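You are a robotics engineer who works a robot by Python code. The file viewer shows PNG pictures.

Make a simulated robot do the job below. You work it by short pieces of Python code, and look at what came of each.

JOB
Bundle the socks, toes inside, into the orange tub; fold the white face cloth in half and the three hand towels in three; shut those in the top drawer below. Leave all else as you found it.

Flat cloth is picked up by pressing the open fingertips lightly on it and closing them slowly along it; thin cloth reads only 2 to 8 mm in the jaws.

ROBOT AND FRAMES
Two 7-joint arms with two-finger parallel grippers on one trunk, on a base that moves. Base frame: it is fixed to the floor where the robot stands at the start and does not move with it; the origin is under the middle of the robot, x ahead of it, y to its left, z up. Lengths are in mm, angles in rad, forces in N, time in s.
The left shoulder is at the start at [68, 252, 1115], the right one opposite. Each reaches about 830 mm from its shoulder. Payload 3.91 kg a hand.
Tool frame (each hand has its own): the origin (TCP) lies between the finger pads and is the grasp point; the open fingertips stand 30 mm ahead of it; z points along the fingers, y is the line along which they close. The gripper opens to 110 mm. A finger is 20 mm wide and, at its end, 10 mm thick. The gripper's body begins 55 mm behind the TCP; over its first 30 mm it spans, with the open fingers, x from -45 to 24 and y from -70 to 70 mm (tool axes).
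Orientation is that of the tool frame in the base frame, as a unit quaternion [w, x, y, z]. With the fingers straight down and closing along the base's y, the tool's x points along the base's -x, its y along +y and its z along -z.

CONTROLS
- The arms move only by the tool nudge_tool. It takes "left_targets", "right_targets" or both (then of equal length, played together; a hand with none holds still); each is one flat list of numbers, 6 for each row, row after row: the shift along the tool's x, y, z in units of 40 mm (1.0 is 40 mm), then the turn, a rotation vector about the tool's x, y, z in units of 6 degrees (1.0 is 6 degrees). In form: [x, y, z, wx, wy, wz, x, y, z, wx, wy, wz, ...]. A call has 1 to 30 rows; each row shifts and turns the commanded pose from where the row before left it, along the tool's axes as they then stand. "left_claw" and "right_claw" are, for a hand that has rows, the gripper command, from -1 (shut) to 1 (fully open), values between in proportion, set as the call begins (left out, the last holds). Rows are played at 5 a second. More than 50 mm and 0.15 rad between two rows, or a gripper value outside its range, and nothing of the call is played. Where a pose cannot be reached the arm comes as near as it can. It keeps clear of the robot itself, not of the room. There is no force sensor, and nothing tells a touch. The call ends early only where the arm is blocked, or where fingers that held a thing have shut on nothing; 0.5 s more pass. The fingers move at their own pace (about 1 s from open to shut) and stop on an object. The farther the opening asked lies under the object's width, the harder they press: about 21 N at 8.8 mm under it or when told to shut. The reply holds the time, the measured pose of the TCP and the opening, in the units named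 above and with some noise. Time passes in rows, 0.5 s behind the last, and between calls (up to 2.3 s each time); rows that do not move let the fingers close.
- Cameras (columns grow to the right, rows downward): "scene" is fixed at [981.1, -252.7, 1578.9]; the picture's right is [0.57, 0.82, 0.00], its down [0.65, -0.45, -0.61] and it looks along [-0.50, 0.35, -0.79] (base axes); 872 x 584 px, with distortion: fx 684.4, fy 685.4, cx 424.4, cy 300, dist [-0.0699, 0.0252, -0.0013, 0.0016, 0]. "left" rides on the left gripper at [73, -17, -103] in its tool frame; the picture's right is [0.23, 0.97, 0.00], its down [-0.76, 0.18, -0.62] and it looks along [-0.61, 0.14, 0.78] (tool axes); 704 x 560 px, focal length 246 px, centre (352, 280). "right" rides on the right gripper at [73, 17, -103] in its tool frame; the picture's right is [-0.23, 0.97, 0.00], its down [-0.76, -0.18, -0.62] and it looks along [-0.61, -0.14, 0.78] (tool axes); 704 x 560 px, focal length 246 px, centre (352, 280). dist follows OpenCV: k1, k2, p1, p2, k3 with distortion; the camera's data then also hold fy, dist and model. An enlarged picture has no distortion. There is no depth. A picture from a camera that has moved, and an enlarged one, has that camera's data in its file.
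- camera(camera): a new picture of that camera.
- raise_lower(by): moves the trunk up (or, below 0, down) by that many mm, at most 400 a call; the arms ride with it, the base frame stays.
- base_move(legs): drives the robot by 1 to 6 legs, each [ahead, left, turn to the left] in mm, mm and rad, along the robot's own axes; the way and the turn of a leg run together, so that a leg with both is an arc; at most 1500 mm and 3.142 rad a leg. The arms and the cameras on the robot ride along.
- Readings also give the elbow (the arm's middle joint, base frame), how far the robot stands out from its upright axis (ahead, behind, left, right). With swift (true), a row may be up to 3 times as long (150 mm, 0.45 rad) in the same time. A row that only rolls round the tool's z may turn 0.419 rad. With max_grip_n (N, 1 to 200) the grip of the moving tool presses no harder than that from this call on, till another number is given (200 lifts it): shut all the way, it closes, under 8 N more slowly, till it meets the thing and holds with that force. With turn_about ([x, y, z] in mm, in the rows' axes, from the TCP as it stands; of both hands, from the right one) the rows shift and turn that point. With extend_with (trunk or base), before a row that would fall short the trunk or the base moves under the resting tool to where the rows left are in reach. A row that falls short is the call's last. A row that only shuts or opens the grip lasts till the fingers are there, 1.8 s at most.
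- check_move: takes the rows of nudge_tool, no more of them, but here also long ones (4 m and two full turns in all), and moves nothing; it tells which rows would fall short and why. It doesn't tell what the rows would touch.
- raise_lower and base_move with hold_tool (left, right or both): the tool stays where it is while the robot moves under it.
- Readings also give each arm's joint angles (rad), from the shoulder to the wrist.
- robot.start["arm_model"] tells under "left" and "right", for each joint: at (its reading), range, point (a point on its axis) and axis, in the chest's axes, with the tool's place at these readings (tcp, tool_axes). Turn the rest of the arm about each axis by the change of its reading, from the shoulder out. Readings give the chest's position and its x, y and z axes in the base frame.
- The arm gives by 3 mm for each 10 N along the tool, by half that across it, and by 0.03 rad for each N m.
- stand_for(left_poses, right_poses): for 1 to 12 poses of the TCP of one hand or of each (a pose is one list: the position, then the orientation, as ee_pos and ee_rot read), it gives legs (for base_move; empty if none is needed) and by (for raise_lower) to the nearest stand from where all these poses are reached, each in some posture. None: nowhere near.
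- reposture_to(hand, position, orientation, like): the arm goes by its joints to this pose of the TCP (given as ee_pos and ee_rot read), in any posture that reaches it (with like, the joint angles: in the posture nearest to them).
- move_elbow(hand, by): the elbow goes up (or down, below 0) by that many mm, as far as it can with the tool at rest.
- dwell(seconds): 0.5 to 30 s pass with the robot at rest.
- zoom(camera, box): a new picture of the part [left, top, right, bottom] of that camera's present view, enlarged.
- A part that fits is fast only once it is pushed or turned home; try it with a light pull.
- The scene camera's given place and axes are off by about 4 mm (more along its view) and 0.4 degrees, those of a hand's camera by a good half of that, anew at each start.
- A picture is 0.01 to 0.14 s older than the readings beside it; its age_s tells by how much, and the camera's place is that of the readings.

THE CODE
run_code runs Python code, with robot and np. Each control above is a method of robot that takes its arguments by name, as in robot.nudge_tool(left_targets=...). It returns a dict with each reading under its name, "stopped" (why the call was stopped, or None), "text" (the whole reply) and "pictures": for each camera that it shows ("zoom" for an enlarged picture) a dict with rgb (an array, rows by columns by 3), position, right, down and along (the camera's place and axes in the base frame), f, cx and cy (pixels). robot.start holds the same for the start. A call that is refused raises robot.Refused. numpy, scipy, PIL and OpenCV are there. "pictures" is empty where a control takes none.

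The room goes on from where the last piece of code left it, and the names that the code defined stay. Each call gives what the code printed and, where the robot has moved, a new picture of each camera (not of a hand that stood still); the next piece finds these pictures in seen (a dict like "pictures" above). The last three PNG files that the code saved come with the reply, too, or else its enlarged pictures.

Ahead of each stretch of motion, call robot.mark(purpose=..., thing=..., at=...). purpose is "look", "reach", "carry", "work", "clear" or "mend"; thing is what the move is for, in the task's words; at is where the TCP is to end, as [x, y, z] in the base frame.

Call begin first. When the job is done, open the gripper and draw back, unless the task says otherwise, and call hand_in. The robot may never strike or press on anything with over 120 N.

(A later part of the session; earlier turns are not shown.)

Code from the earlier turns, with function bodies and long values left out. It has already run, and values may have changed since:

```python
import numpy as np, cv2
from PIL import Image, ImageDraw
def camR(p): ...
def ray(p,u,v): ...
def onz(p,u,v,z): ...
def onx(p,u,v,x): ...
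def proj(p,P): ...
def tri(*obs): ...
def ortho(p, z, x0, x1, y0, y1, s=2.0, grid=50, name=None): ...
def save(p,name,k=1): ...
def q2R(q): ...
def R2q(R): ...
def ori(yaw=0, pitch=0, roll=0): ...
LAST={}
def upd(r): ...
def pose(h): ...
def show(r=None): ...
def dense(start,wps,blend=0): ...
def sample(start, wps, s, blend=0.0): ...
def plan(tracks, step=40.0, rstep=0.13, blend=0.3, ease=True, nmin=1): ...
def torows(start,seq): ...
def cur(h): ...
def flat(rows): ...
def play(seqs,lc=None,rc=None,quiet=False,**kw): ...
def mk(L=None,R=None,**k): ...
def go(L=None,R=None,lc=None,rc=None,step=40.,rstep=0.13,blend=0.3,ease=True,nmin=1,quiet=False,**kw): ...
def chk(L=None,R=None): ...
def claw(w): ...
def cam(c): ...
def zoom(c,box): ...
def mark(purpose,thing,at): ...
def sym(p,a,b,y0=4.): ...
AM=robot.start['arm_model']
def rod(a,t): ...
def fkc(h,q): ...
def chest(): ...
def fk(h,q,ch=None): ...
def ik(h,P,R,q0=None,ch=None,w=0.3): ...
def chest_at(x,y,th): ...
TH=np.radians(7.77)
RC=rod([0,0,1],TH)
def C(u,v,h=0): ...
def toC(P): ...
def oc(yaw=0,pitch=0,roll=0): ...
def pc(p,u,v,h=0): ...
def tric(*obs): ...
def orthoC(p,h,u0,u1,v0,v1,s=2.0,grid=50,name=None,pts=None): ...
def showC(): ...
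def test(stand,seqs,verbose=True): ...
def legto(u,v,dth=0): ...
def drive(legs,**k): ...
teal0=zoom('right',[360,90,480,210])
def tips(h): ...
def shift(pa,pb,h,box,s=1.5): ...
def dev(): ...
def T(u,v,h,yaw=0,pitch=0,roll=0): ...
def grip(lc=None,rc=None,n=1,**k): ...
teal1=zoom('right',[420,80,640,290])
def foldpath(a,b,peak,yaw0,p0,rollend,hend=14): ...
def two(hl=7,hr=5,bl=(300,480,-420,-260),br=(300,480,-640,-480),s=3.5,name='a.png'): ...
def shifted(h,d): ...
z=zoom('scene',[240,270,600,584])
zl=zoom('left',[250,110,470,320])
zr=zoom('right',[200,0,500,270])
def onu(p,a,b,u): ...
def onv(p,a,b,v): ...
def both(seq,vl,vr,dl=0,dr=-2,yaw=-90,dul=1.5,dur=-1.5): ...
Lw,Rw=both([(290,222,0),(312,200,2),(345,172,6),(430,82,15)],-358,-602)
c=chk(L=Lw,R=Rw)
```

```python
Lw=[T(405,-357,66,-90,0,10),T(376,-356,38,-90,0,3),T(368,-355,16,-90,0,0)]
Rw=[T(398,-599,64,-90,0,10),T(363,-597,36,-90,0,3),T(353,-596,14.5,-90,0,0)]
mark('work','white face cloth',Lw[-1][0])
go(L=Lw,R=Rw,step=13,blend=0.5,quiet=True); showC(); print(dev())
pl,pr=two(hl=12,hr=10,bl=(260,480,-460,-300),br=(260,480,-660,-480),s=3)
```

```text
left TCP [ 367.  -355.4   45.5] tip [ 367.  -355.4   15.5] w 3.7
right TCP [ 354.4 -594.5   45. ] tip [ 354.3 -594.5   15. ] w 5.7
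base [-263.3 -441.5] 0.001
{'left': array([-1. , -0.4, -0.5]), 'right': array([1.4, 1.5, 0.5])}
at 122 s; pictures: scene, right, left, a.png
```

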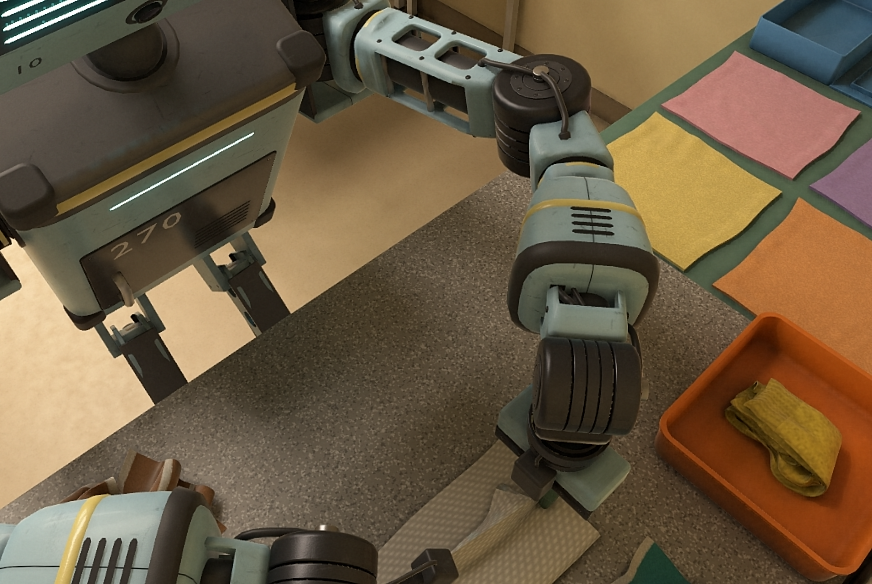

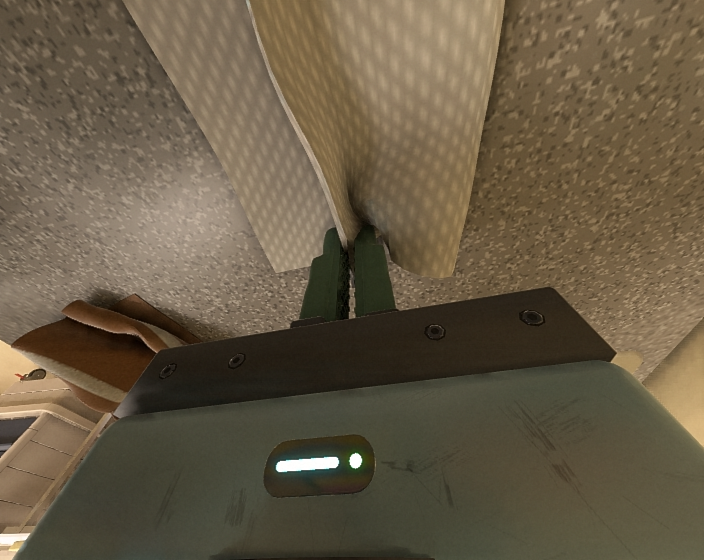

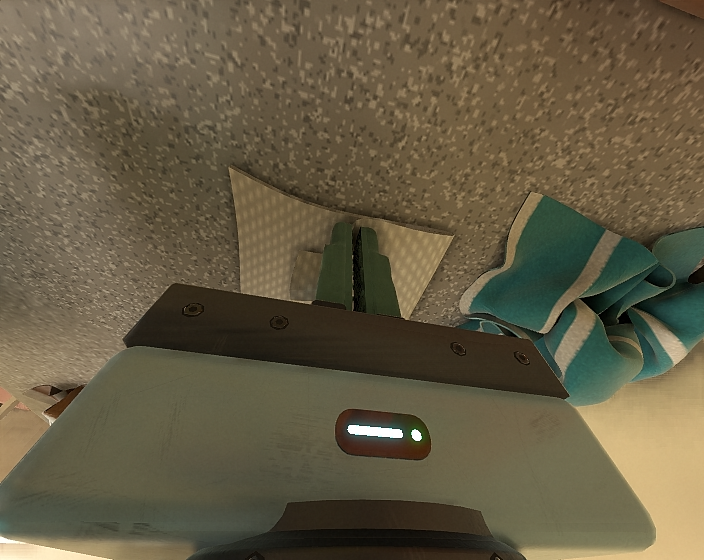

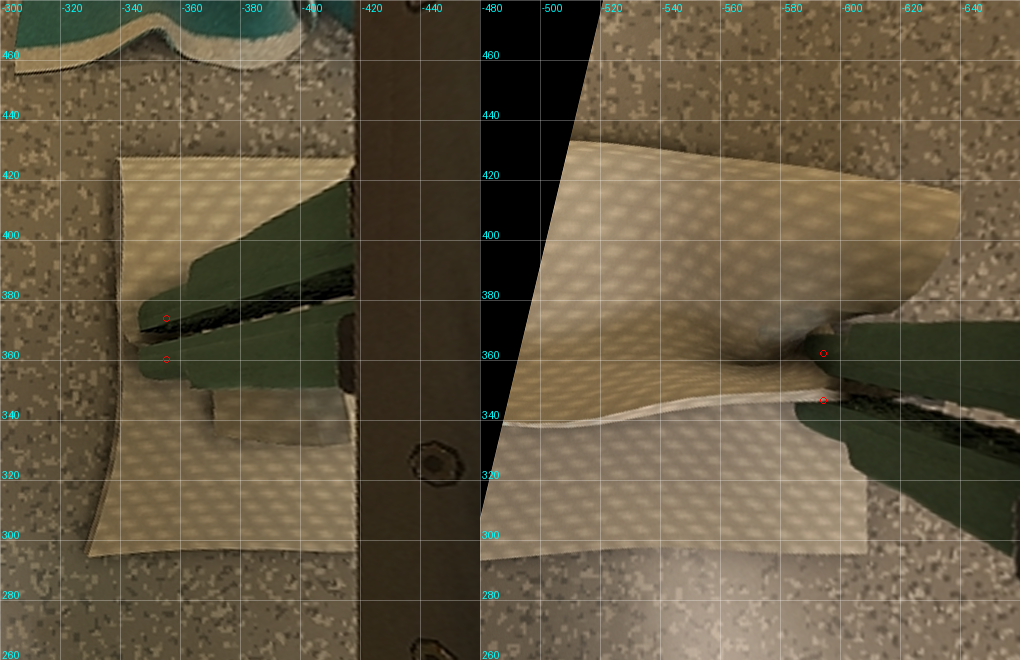

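```python
mark('clear','white face cloth',T(338,-354,16,-90)[0])
go(L=[T(338,-353,15,-90)],R=[T(324,-596,13.5,-90)],lc=claw(66),rc=claw(66),nmin=3,ease=False,max_grip_n=20,quiet=True); showC(); print(dev())
pl,pr=two(hl=12,hr=10,bl=(260,480,-460,-300),br=(260,480,-660,-480),s=3)
```

```text
left TCP [ 337.1 -353.    45.3] tip [ 337.1 -353.1   15.3] w 65.6
right TCP [ 324.8 -594.7   44. ] tip [ 324.9 -594.7   14. ] w 65.8
base [-263.4 -441.4] 0.001
{'left': array([-0.9, -0. ,  0.3]), 'right': array([0.8, 1.3, 0.5])}
at 123 s; pictures: scene, right, left, a.png
```

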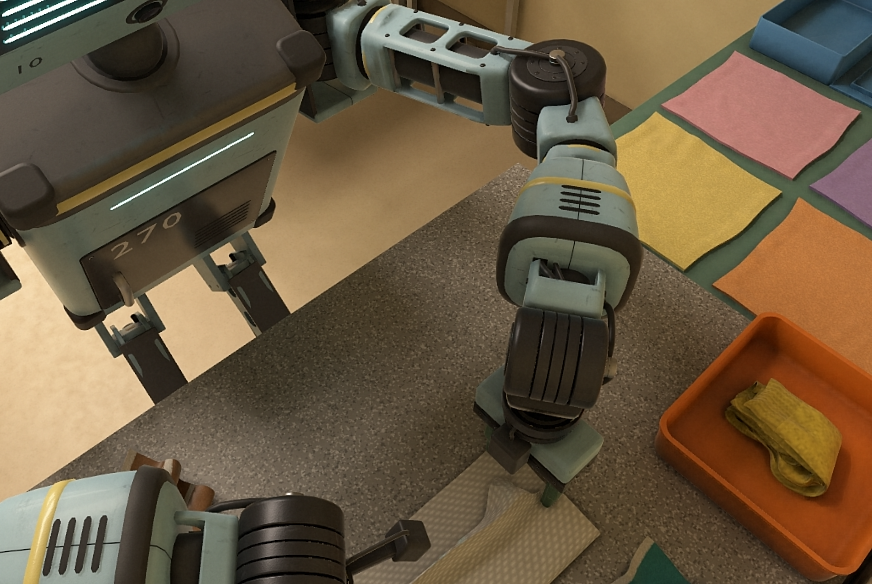

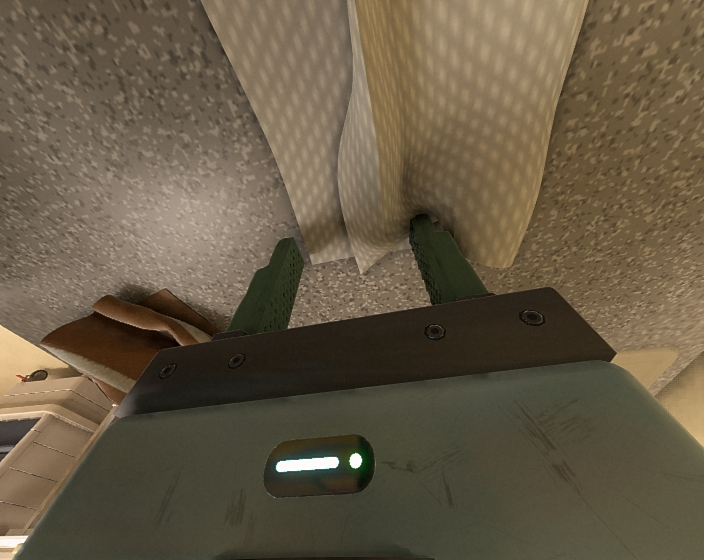

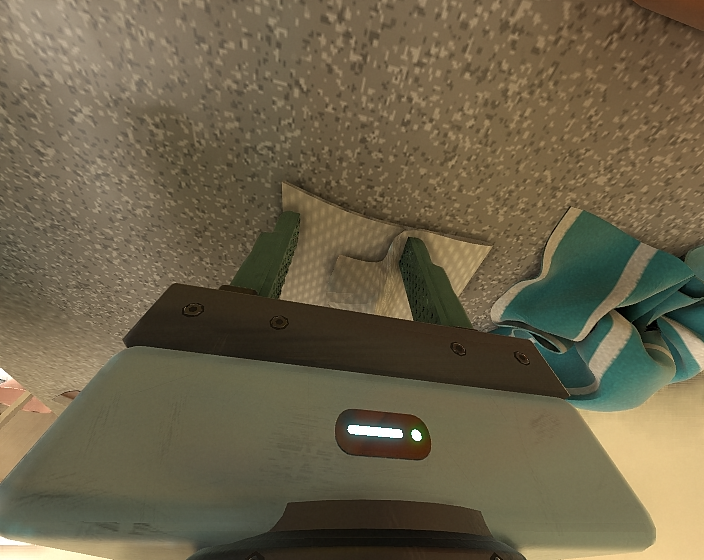

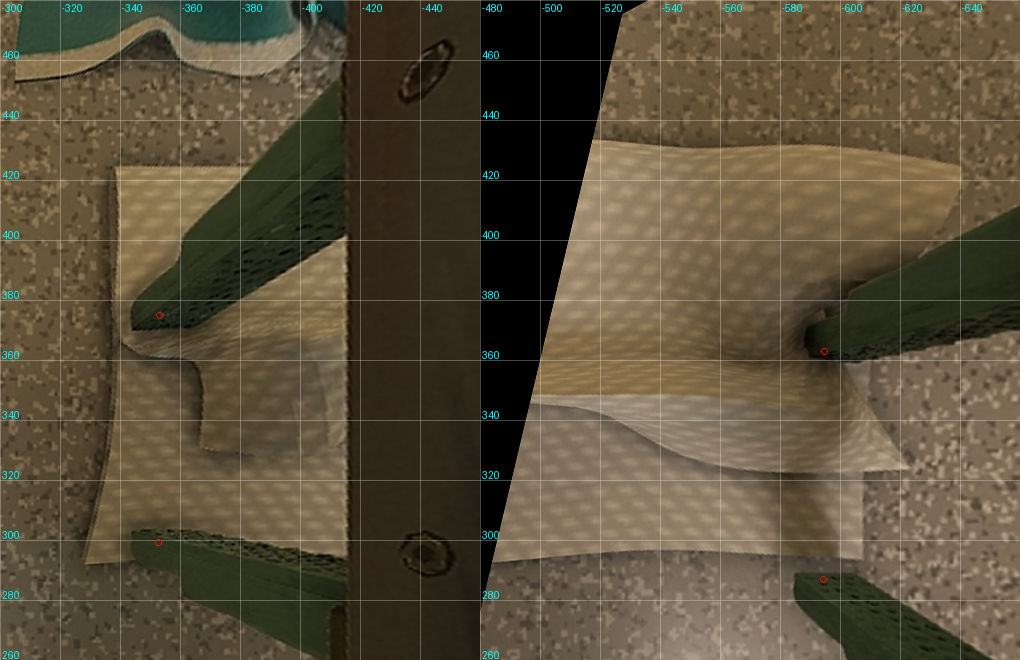

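```python
z=zoom('scene',[380,430,620,584]); zl=zoom('left',[260,170,450,320]); zr=zoom('right',[200,0,560,290])
```

```text
at 123 s; pictures: 235_zoom.png, 236_zoom.png, 237_zoom.png
```

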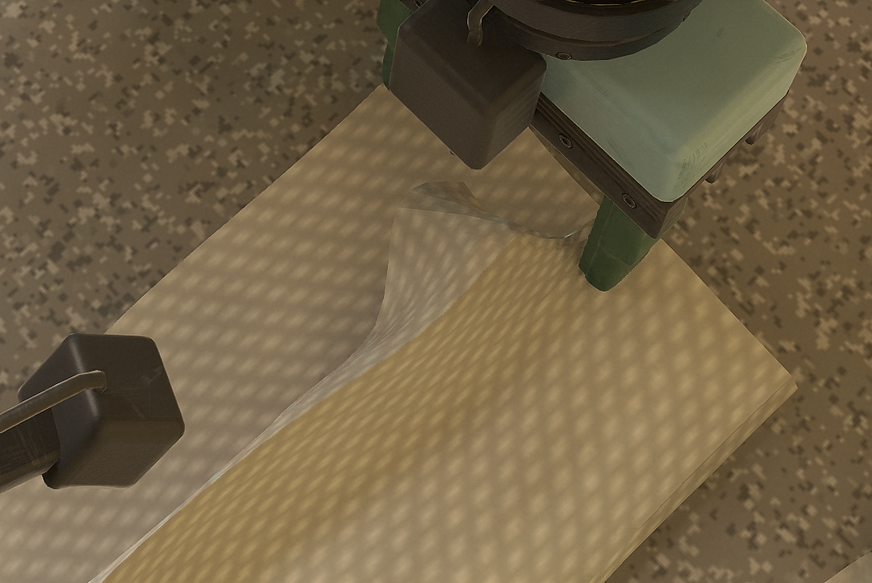

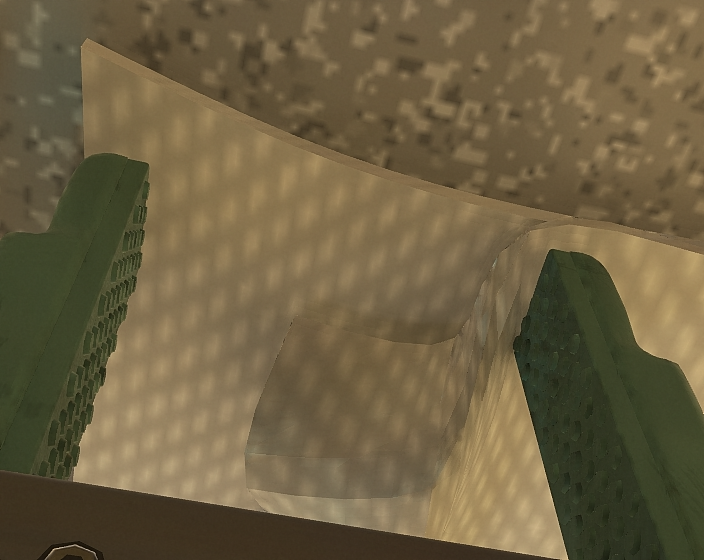

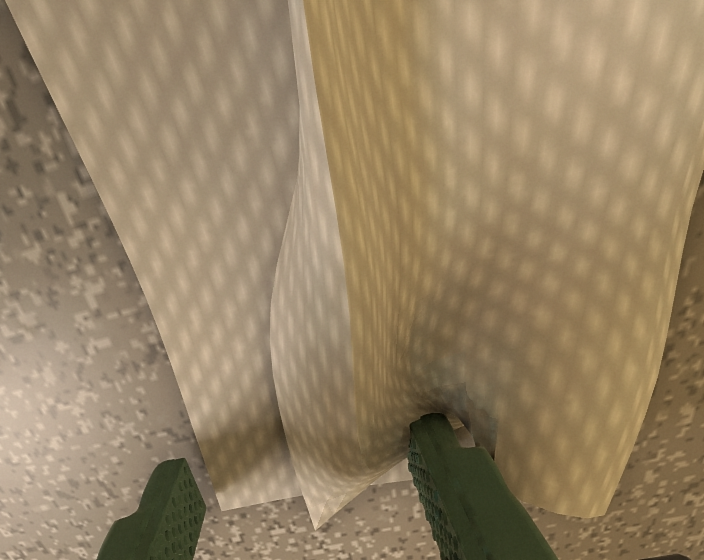

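```python
mark('mend','white face cloth',T(352,-375,18,-90)[0])
go(L=[T(339,-356,23,-90),T(340,-376,22,-90)],R=[T(326,-592,21,-90),T(328,-584,20,-90)],step=10,quiet=True)
go(L=[T(352,-376,18,-90)],R=[T(343,-584,17,-90)],lc=-1,rc=-1,nmin=4,ease=False,max_grip_n=12,quiet=True); showC(); print(dev())
zoom('left',[230,140,480,330]); zoom('right',[230,130,480,320])
```

```text
left TCP [ 350.9 -376.    47.6] tip [ 350.8 -376.1   17.6] w 35.2
right TCP [ 344.3 -583.2   47. ] tip [ 344.2 -583.2   17. ] w 35.6
base [-263.3 -441.5] 0.001
{'left': array([-1.1,  0. , -0.4]), 'right': array([1.3, 0.8, 0. ])}
at 126 s; pictures: scene, right, left, 240_zoom.png, 241_zoom.png
```

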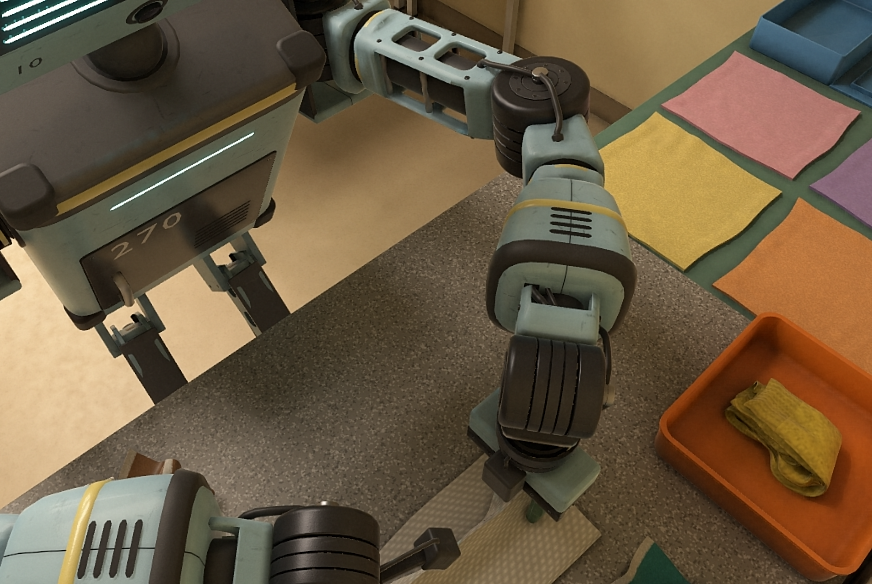

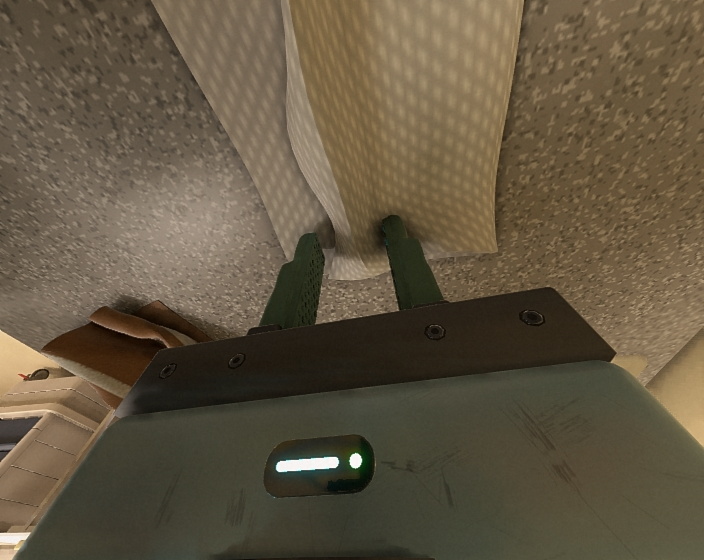

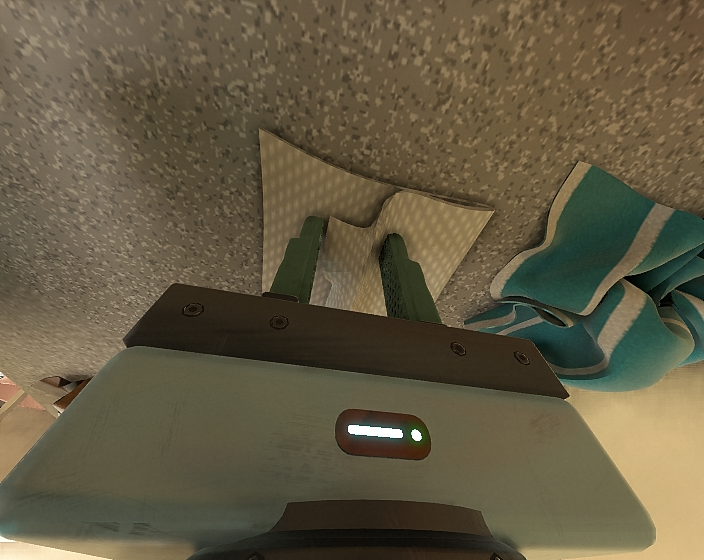

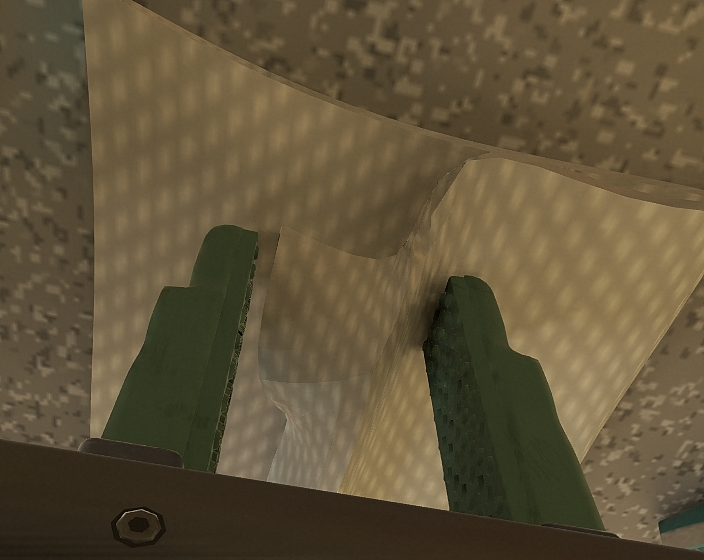

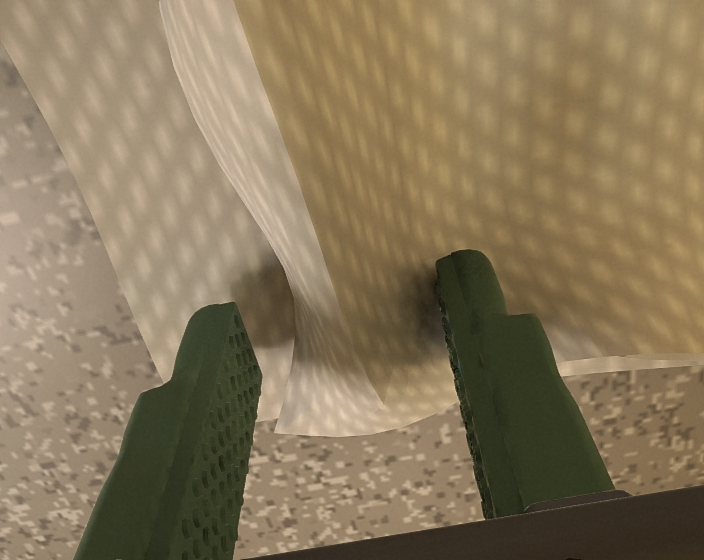

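```python
grip(lc=-1,rc=-1,max_grip_n=20)
seq=[(335,90,3),(250,235,12),(50,250,25),(50,222,25),(72,198,25),(110,165,22),(255,25,20)]
Lw=[T(u+4,v,h,-90,0,r) for (u,h,r),v in zip(seq,[-374,-362,-357,-357,-357,-357,-357])]; Rw=[T(u-4,v,h-1,-90,0,r) for (u,h,r),v in zip(seq,[-583,-574,-569,-569,-569,-569,-569])]
c=chk(L=Lw,R=Rw)
for h,W in(('left',Lw),('right',Rw)):
    q=LAST[h+'_joint angles']
    for p,R in W: q,e=ik(h,p,R,q); print(h,q.round(2),round(e,1))
```

```text
grip 5.3 5.9 None 128.2
left hand would fall short: row 3, 4, 5 (row 3: the arm would meet the robot's body; short by 87.0 mm and 0.087 rad; another posture of the arm reaches the last pose; with extend_with the robot looks for a place from which the rows are in reach)
right hand would fall short: row 3, 4, 5, 6 (row 3: the arm would meet the robot's body; short by 94.0 mm and 0.105 rad; another posture of the arm reaches the last pose; with extend_with the robot looks for a place from which the rows are in reach)
left [ 2.31  0.24 -1.63  1.21  1.74 -1.62 -0.6 ] 0.0
left [ 2.58  0.38 -1.5   1.55  1.84 -1.75 -0.37] 0.0
left [ 2.86  0.5  -1.34  2.24  2.06 -1.68  0.23] 0.0
left [ 2.82  0.5  -1.37  2.31  2.01 -1.63  0.29] 0.0
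left [ 2.76  0.5  -1.43  2.33  1.91 -1.6   0.28] 0.0
left [ 2.66  0.52 -1.52  2.27  1.8  -1.57  0.19] 0.0
left [ 2.36  0.47 -1.81  1.94  1.41 -1.34 -0.08] 0.0
right [ 2.36  0.44 -1.71  1.38 -1.35  1.58 -0.65] 0.0
right [ 2.64  0.54 -1.58  1.66 -1.25  1.71 -0.43] 0.0
right [ 2.95  0.67 -1.4   2.33 -1.02  1.64  0.14] 0.0
right [ 2.92  0.67 -1.43  2.4  -1.07  1.59  0.19] 0.0
right [ 2.85  0.67 -1.49  2.42 -1.18  1.56  0.19] 0.0
right [ 2.74  0.68 -1.59  2.37 -1.3   1.52  0.11] 0.0
right [ 2.41  0.6  -1.88  2.03 -1.72  1.29 -0.12] 0.0
at 128 s; pictures: scene, right, left
```

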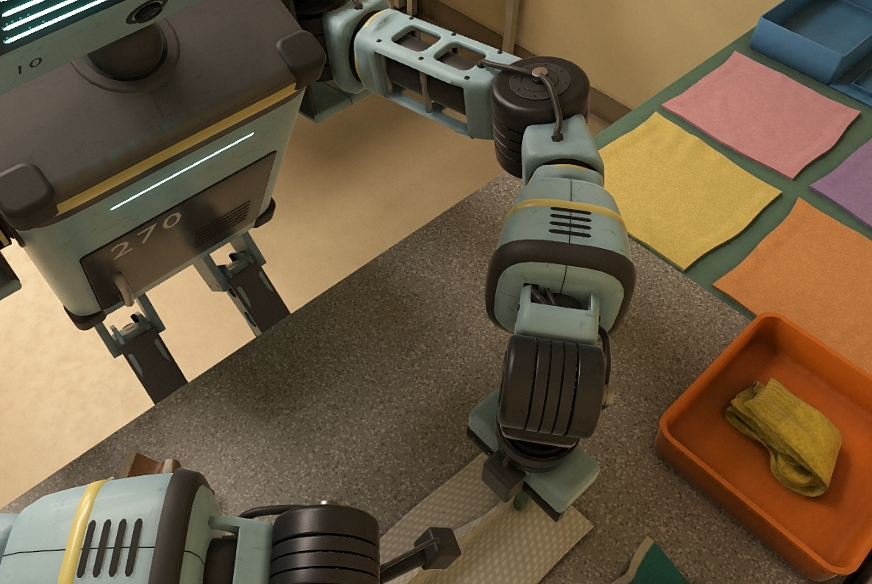

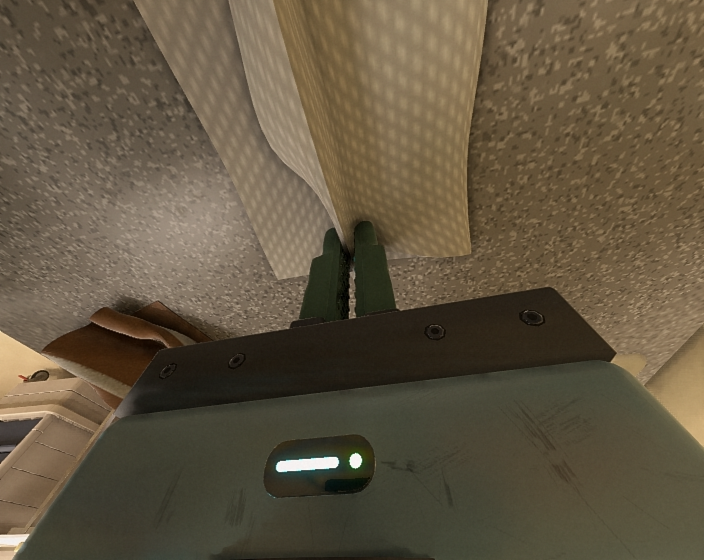

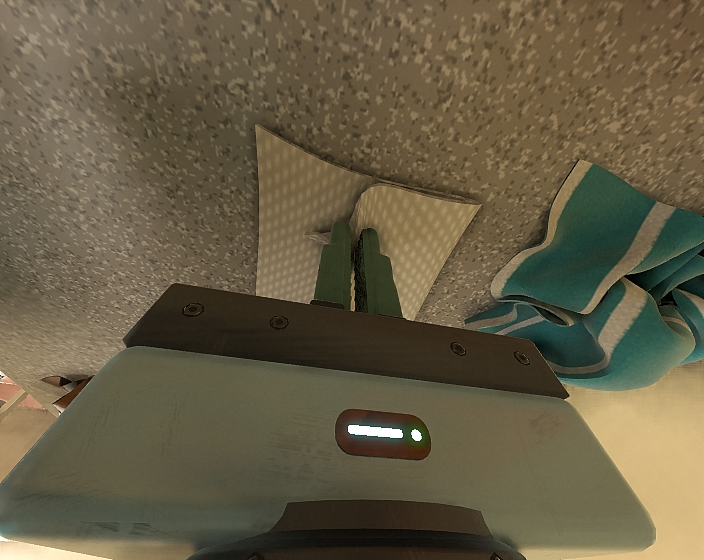

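```python
def pair(seq,vl,vr,dul=0,dur=0,dl=0,dr=-1.5,yaw=-90):
    n=len(seq); vl=np.broadcast_to(vl,n); vr=np.broadcast_to(vr,n)
    return [T(u+dul,a,h+dl,yaw,0,r) for (u,h,r),a in zip(seq,vl)],[T(u+dur,a,h+dr,yaw,0,r) for (u,h,r),a in zip(seq,vr)]
seq=[(350,110,0),(345,245,0),(340,222,0),(318,198,0),(282,166,-5),(128,24,-40)]
Lw,Rw=pair(seq,[-372,-360,-358,-358,-358,-358],[-582,-572,-570,-570,-570,-570],dul=3,dur=-3)
c=chk(L=Lw,R=Rw)
if 'every row' in c['text']:
    mark('mend','white face cloth',Lw[-1][0])
    go(L=Lw[:2],R=Rw[:2],step=30,quiet=True); go(L=Lw[2:],R=Rw[2:],step=18,quiet=True); showC(); print(dev())
    pl,pr=two(hl=8,hr=6,bl=(40,380,-460,-280),br=(40,380,-640,-460),s=2.5)
```

```text
every row is in reach
left TCP [ 149.4 -358.3   47. ] tip [ 130.3 -358.2   23.9] w 5.1
right TCP [ 145.7 -568.8   45.5] tip [ 126.6 -568.8   22.4] w 5.3
base [-263.3 -441.5] 0.001
{'left': array([-0.9, -0.3,  0. ]), 'right': array([1.5, 1.2, 0. ])}
at 134 s; pictures: scene, right, left, a.png
```

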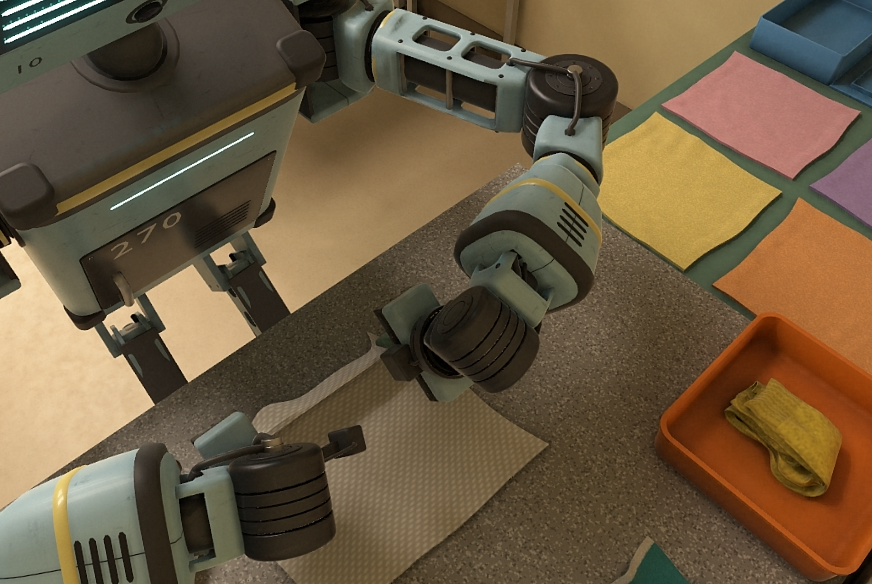

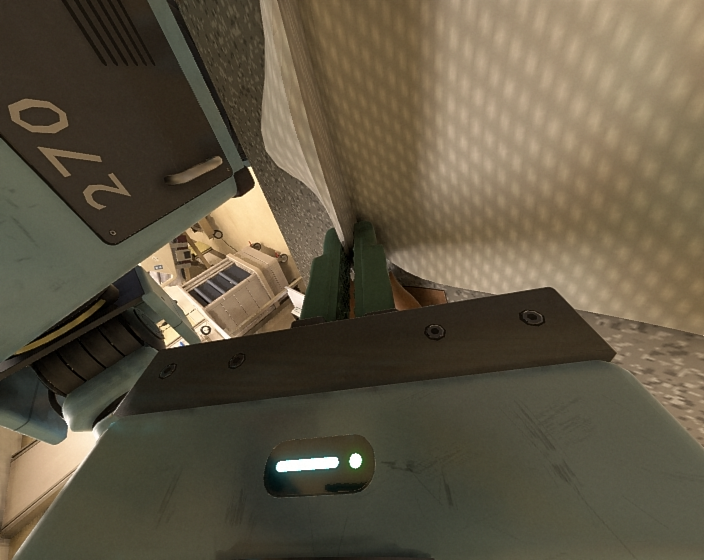

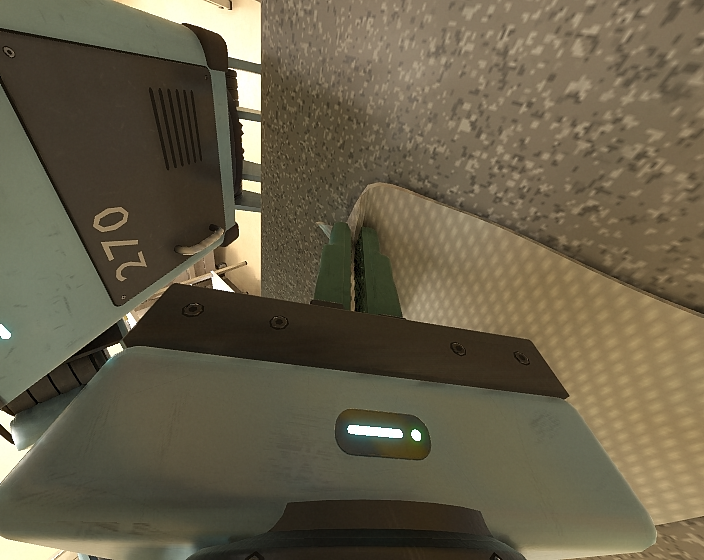

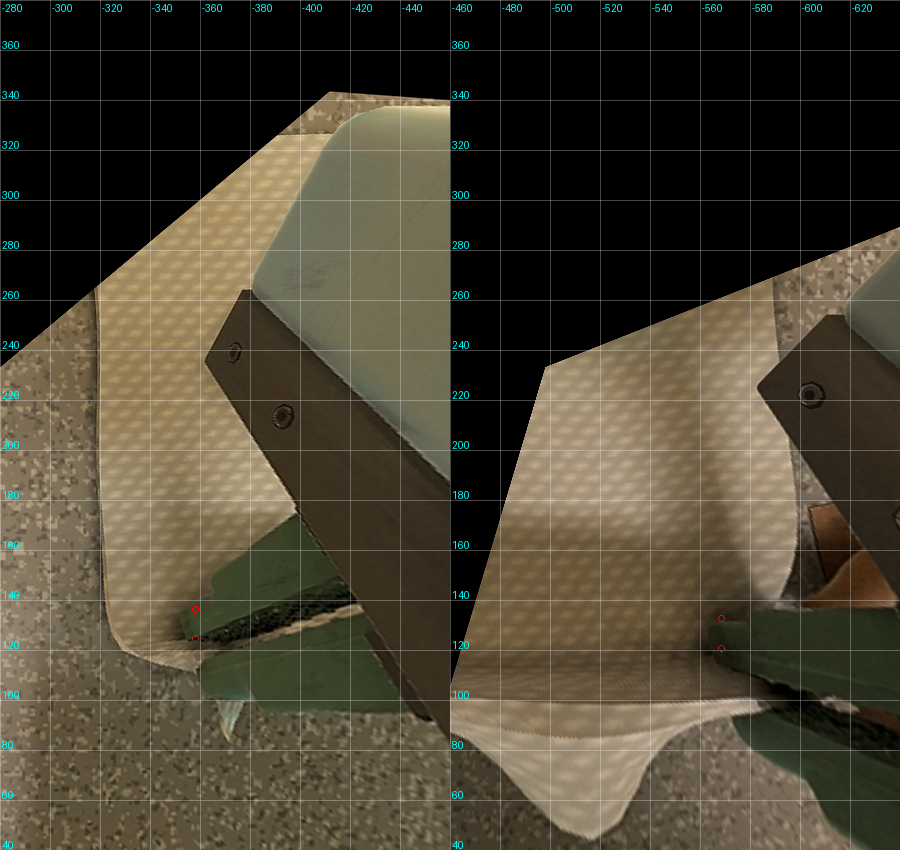

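```python
mark('clear','white face cloth',T(150,-358,70,-90,0,-25)[0])
go(L=[shifted('left',[0,-22,0])],R=[shifted('right',[0,-22,0])],lc=claw(45),rc=claw(45),max_grip_n=20,nmin=2,ease=False,quiet=True)
go(L=[T(140,-358,80,-90,0,-32),T(230,-345,140,-90,0,0)],R=[T(136,-570,80,-90,0,-32),T(230,-590,140,-90,0,0)],quiet=True); showC()
pl,pr=two(hl=8,hr=6,bl=(20,380,-480,-280),br=(20,380,-640,-440),s=2.5)
```

```text
left TCP [ 229.6 -345.1  169.7] tip [ 229.5 -345.1  139.7] w 45.1
right TCP [ 231.9 -589.3  170.4] tip [ 231.9 -589.3  140.4] w 45.3
base [-263.3 -441.5] 0.001
at 137 s; pictures: scene, right, left, a.png
```

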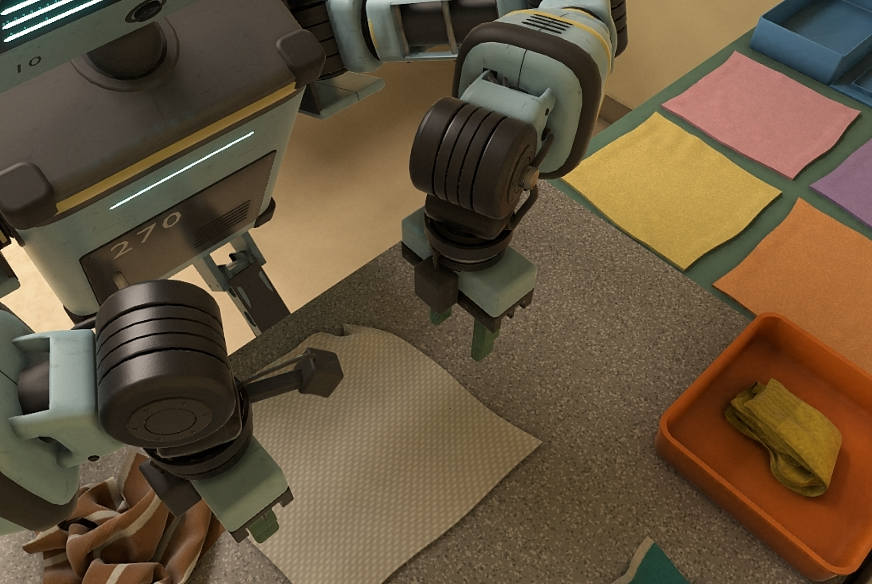

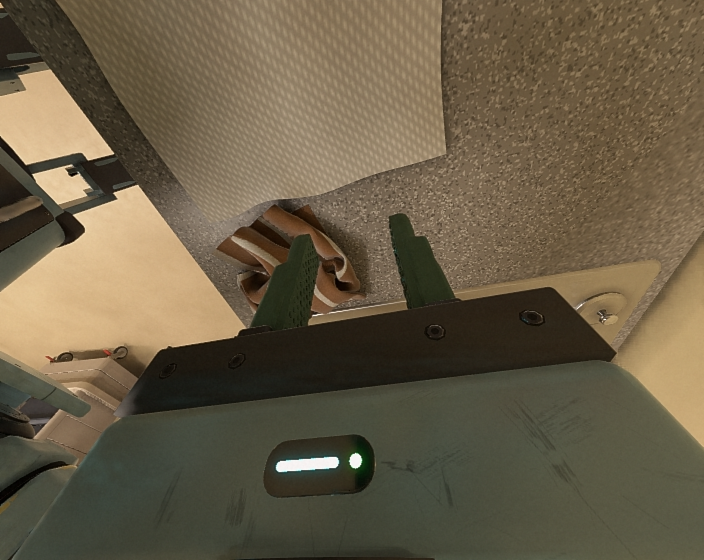

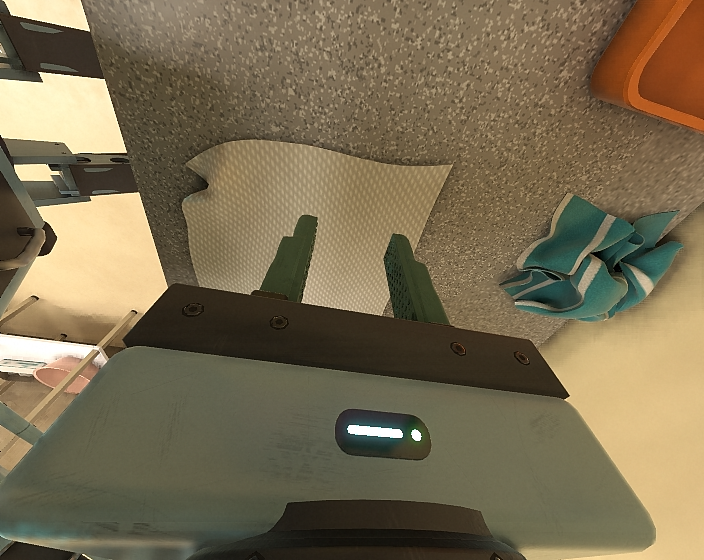

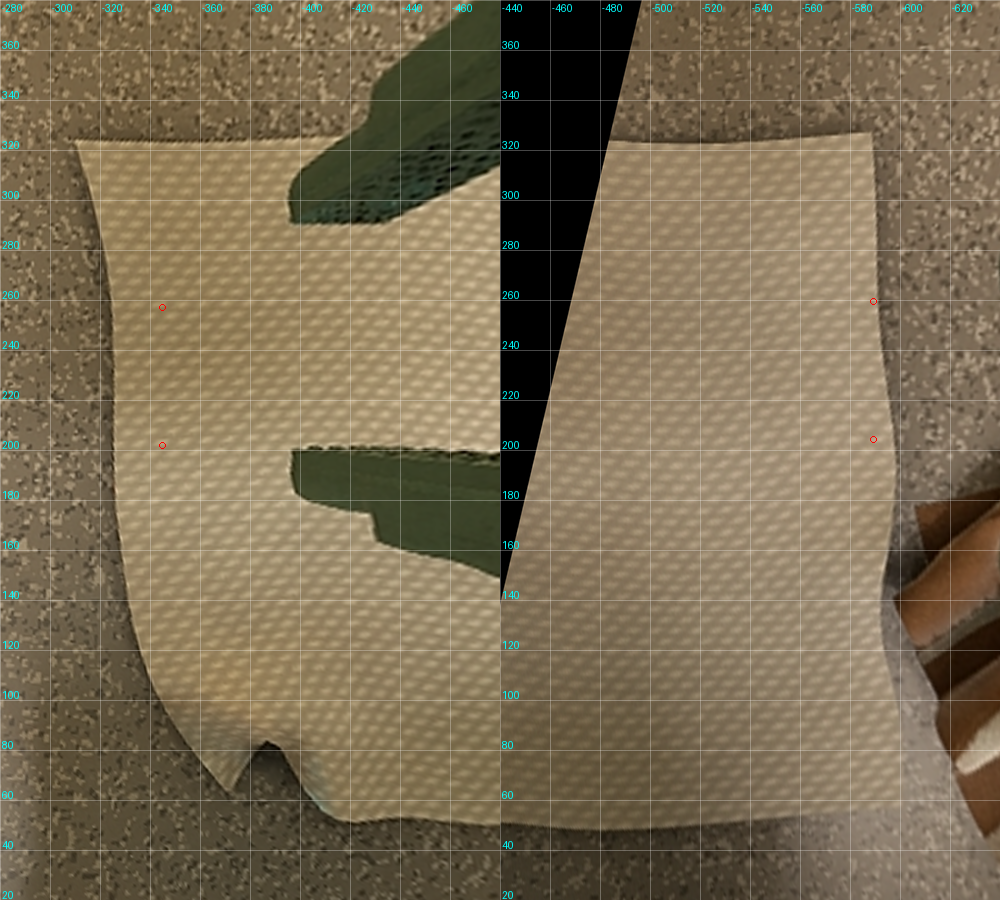

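```python
teal2=zoom('left',[485,180,695,335])
print('A',tric((teal1,106,186),(teal0,515,65)))
print('B',tric((teal1,113,495),(teal0,178,216)))
save(teal1,'a.png',1.5); save(teal0,'b.png',1.5); save(teal2,'c.png',1.5)
```

```text
A (array([ 466. , -304.6,    3.1]), [0.2, 0.2])
B (array([ 461.9, -435.7,   11.9]), [0.5, 0.5])
at 137 s; pictures: a.png, b.png, c.png
```

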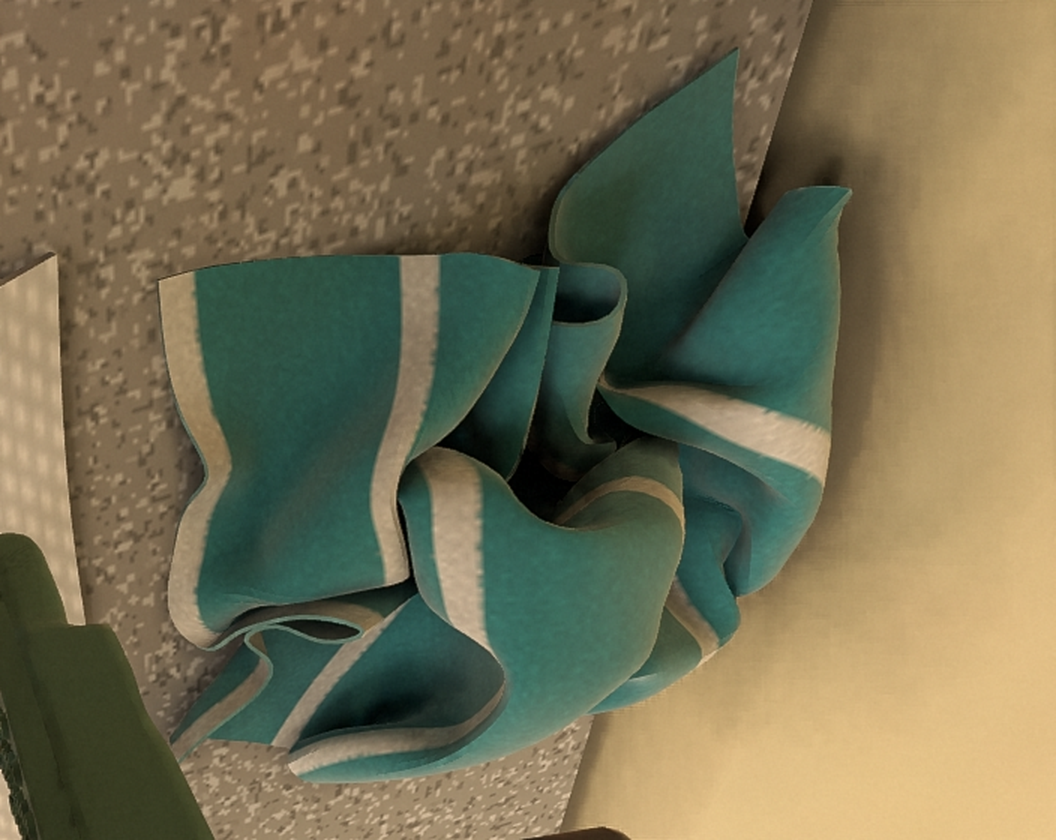

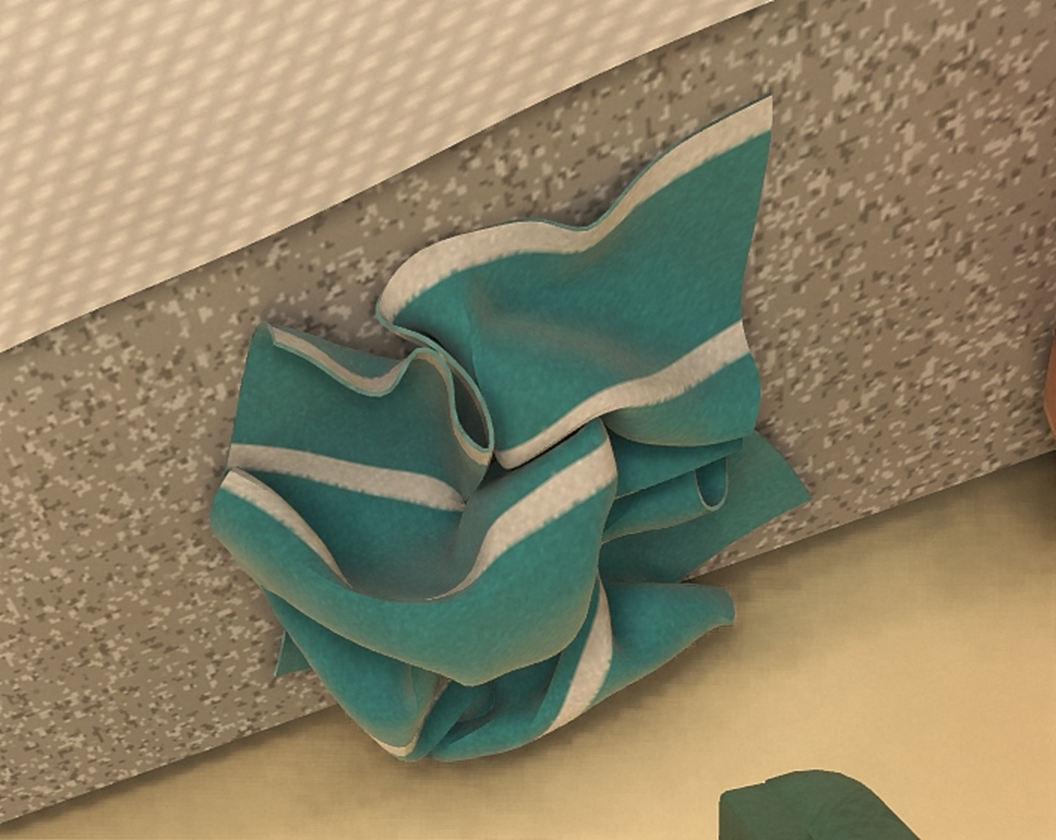

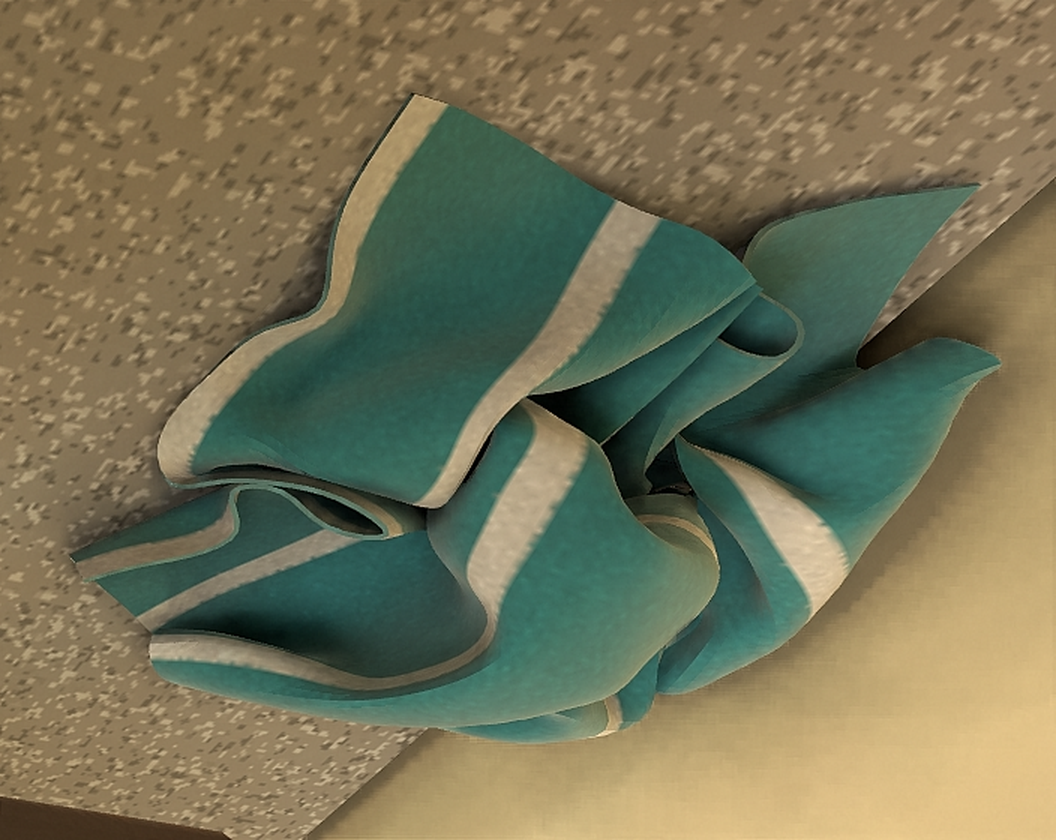

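```python
print('A',tric((teal1,106,186),(teal0,515,65),(teal2,276,63)))
print('Btip',tric((teal2,60,387),(teal0,183,226),(teal1,118,505)))
print('Bfold',tric((teal2,47,370),(teal0,177,216),(teal1,113,495)))
print('flap mid',tric((teal2,158,352),(teal0,258,262),(teal1,179,447)))
print('loop start',tric((teal2,165,325),(teal0,285,233),(teal1,180,418)))
print('ridge',tric((teal2,216,207),(teal0,393,151),(teal1,138,317)))
print('stripe1 left',tric((teal2,410,134),(teal0,494,213),(teal1,267,170)))
print('stripe1 right',tric((teal2,95,411),(teal0,155,296),(teal1,183,496)))
print('edge bend',tric((teal2,108,305),(teal0,252,208),(teal1,125,425)))
```

```text
A (array([ 465.7, -306.1,    1.6]), [1.5, 2.0, 3.4])
Btip (array([ 459.3, -434.9,   21.3]), [0.9, 0.8, 0.8])
Bfold (array([ 462.1, -436.7,   10. ]), [1.8, 0.8, 1.3])
flap mid (array([ 485.8, -410.7,   23.6]), [1.9, 1.0, 1.2])
loop start (array([ 485.4, -399.3,   18.5]), [3.0, 2.7, 3.9])
ridge (array([ 472.3, -353.2,   12.4]), [2.1, 1.3, 1.4])
stripe1 left (array([ 524.1, -315.6,    6.8]), [3.4, 1.9, 1.9])
stripe1 right (array([ 501.1, -455.8,    4.5]), [1.3, 0.8, 1.7])
edge bend (array([ 474.7, -407. ,    2.2]), [2.9, 3.8, 0.9])
at 137 s; pictures: none, as the robot has not moved
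```

```python
def ikt(stand,L=None,R=None):
    b=C(stand[0],stand[1]); ch=chest_at(b[0],b[1],TH+(stand[2] if len(stand)>2 else 0))
    for h,W in(('left',L),('right',R)):
        if W is None: continue
        q=np.array(LAST[h+'_joint angles']); rg=np.array(AM[h]['range'])
        for p,Rr in W:
            q,e=ik(h,p,Rr,q,ch); m=np.minimum(q-rg[:,0],rg[:,1]-q); _,_,pts=fk(h,q,ch)
            print(h,toC(p+Rr.apply([0,0,30])).round(0),'err %.1f'%e,'marg %.2f j%d'%(m.min(),m.argmin()+1),q.round(2),'wrist',toC(pts[5]).round(0))
ikt((-218,-441),[T(494,-324,60,-96,10,6),T(494,-324,5,-96,10,6),T(400,-260,430,-90,10,35)],[T(467,-428,60,-130,-28),T(467,-428,8,-130,-28),T(400,-500,430,-90,-20,35)])
```

```text
left [ 494. -324.   60.] err 0.0 marg 0.50 j6 [ 2.19  0.12 -1.61  0.56  1.78 -1.5  -1.22] wrist [ 475. -284.  275.]
left [ 494. -324.    5.] err 0.0 marg 0.55 j2 [ 2.11  0.15 -1.63  0.62  1.76 -1.41 -1.2 ] wrist [ 475. -284.  220.]
left [ 400. -260.  430.] err 0.0 marg 0.18 j1 [ 2.79  0.44 -1.47  1.06  1.7  -1.65 -0.82] wrist [ 274. -229.  607.]
right [ 467. -428.   60.] err 0.0 marg 0.59 j2 [ 2.2   0.19 -1.66  1.08 -1.43  1.09  0.01] wrist [ 401. -507.  254.]
right [ 467. -428.    8.] err 0.0 marg 0.60 j2 [ 2.13  0.19 -1.69  1.1  -1.48  1.01  0.03] wrist [ 401. -507.  202.]
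right [ 400. -500.  430.] err 0.0 marg 0.19 j1 [ 2.78  0.25 -1.47  1.   -1.37  1.51 -0.61] wrist [ 274. -562.  599.]
at 137 s; pictures: none, as the robot has not moved
```

```python
mark('reach','hand towel (teal)',T(494,-324,5,-96,10,6)[0])
drive([legto(-216,-441)])
Lw=[T(430,-322,110,-94,8,8),T(492,-324,50,-96,10,6)]; Rw=[T(400,-500,115,-115,-20,4),T(462,-433,55,-130,-28)]
c=chk(L=Lw,R=Rw)
if 'every row' in c['text']:
    go(L=Lw,R=Rw,lc=claw(50),rc=claw(30),step=30,quiet=True); showC(); print(dev())
    def overlay(p,pts,name,k=1):
        im=Image.fromarray(p['rgb']); d=ImageDraw.Draw(im)
        for P in pts:
            x,y=proj(p,P)[0]; d.ellipse([x-3,y-3,x+3,y+3],outline=(255,0,0))
        im.save(name)
    def tipc(h,pz,w): 
        p,R=pz; return [p+R.apply([x,s*w/2,30]) for s in(-1,1) for x in(-10,10)]
    zl=zoom('left',[230,110,490,320]); zr=zoom('right',[220,110,480,320])
    overlay(zl,tipc('left',T(494,-324,5,-96,10,6),50),'a.png'); overlay(zr,tipc('right',T(467,-428,9,-130,-28),30),'b.png')
```

```text
None
left TCP [ 276.3 -344.2  169.9] tip [ 276.3 -344.3  139.9] w 45.1
right TCP [ 278.8 -587.9  170.7] tip [ 278.8 -588.   140.7] w 45.3
base [-212.7 -441.6] -0.007
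[326.0, -162.5, 1124.0] [550.0, 300.0, 430.0, 480.0]
every row is in reach
left TCP [ 490.  -318.8   79.4] tip [ 492.6 -324.2   50. ] w 49.9
right TCP [ 453.6 -443.4   81.5] tip [ 462.5 -432.6   55. ] w 30.4
base [-212.5 -441.6] -0.007
{'left': array([ 0.6, -0.3,  0. ]), 'right': array([0.7, 0.4, 0. ])}
at 141 s; pictures: scene, right, left, a.png, b.png
```

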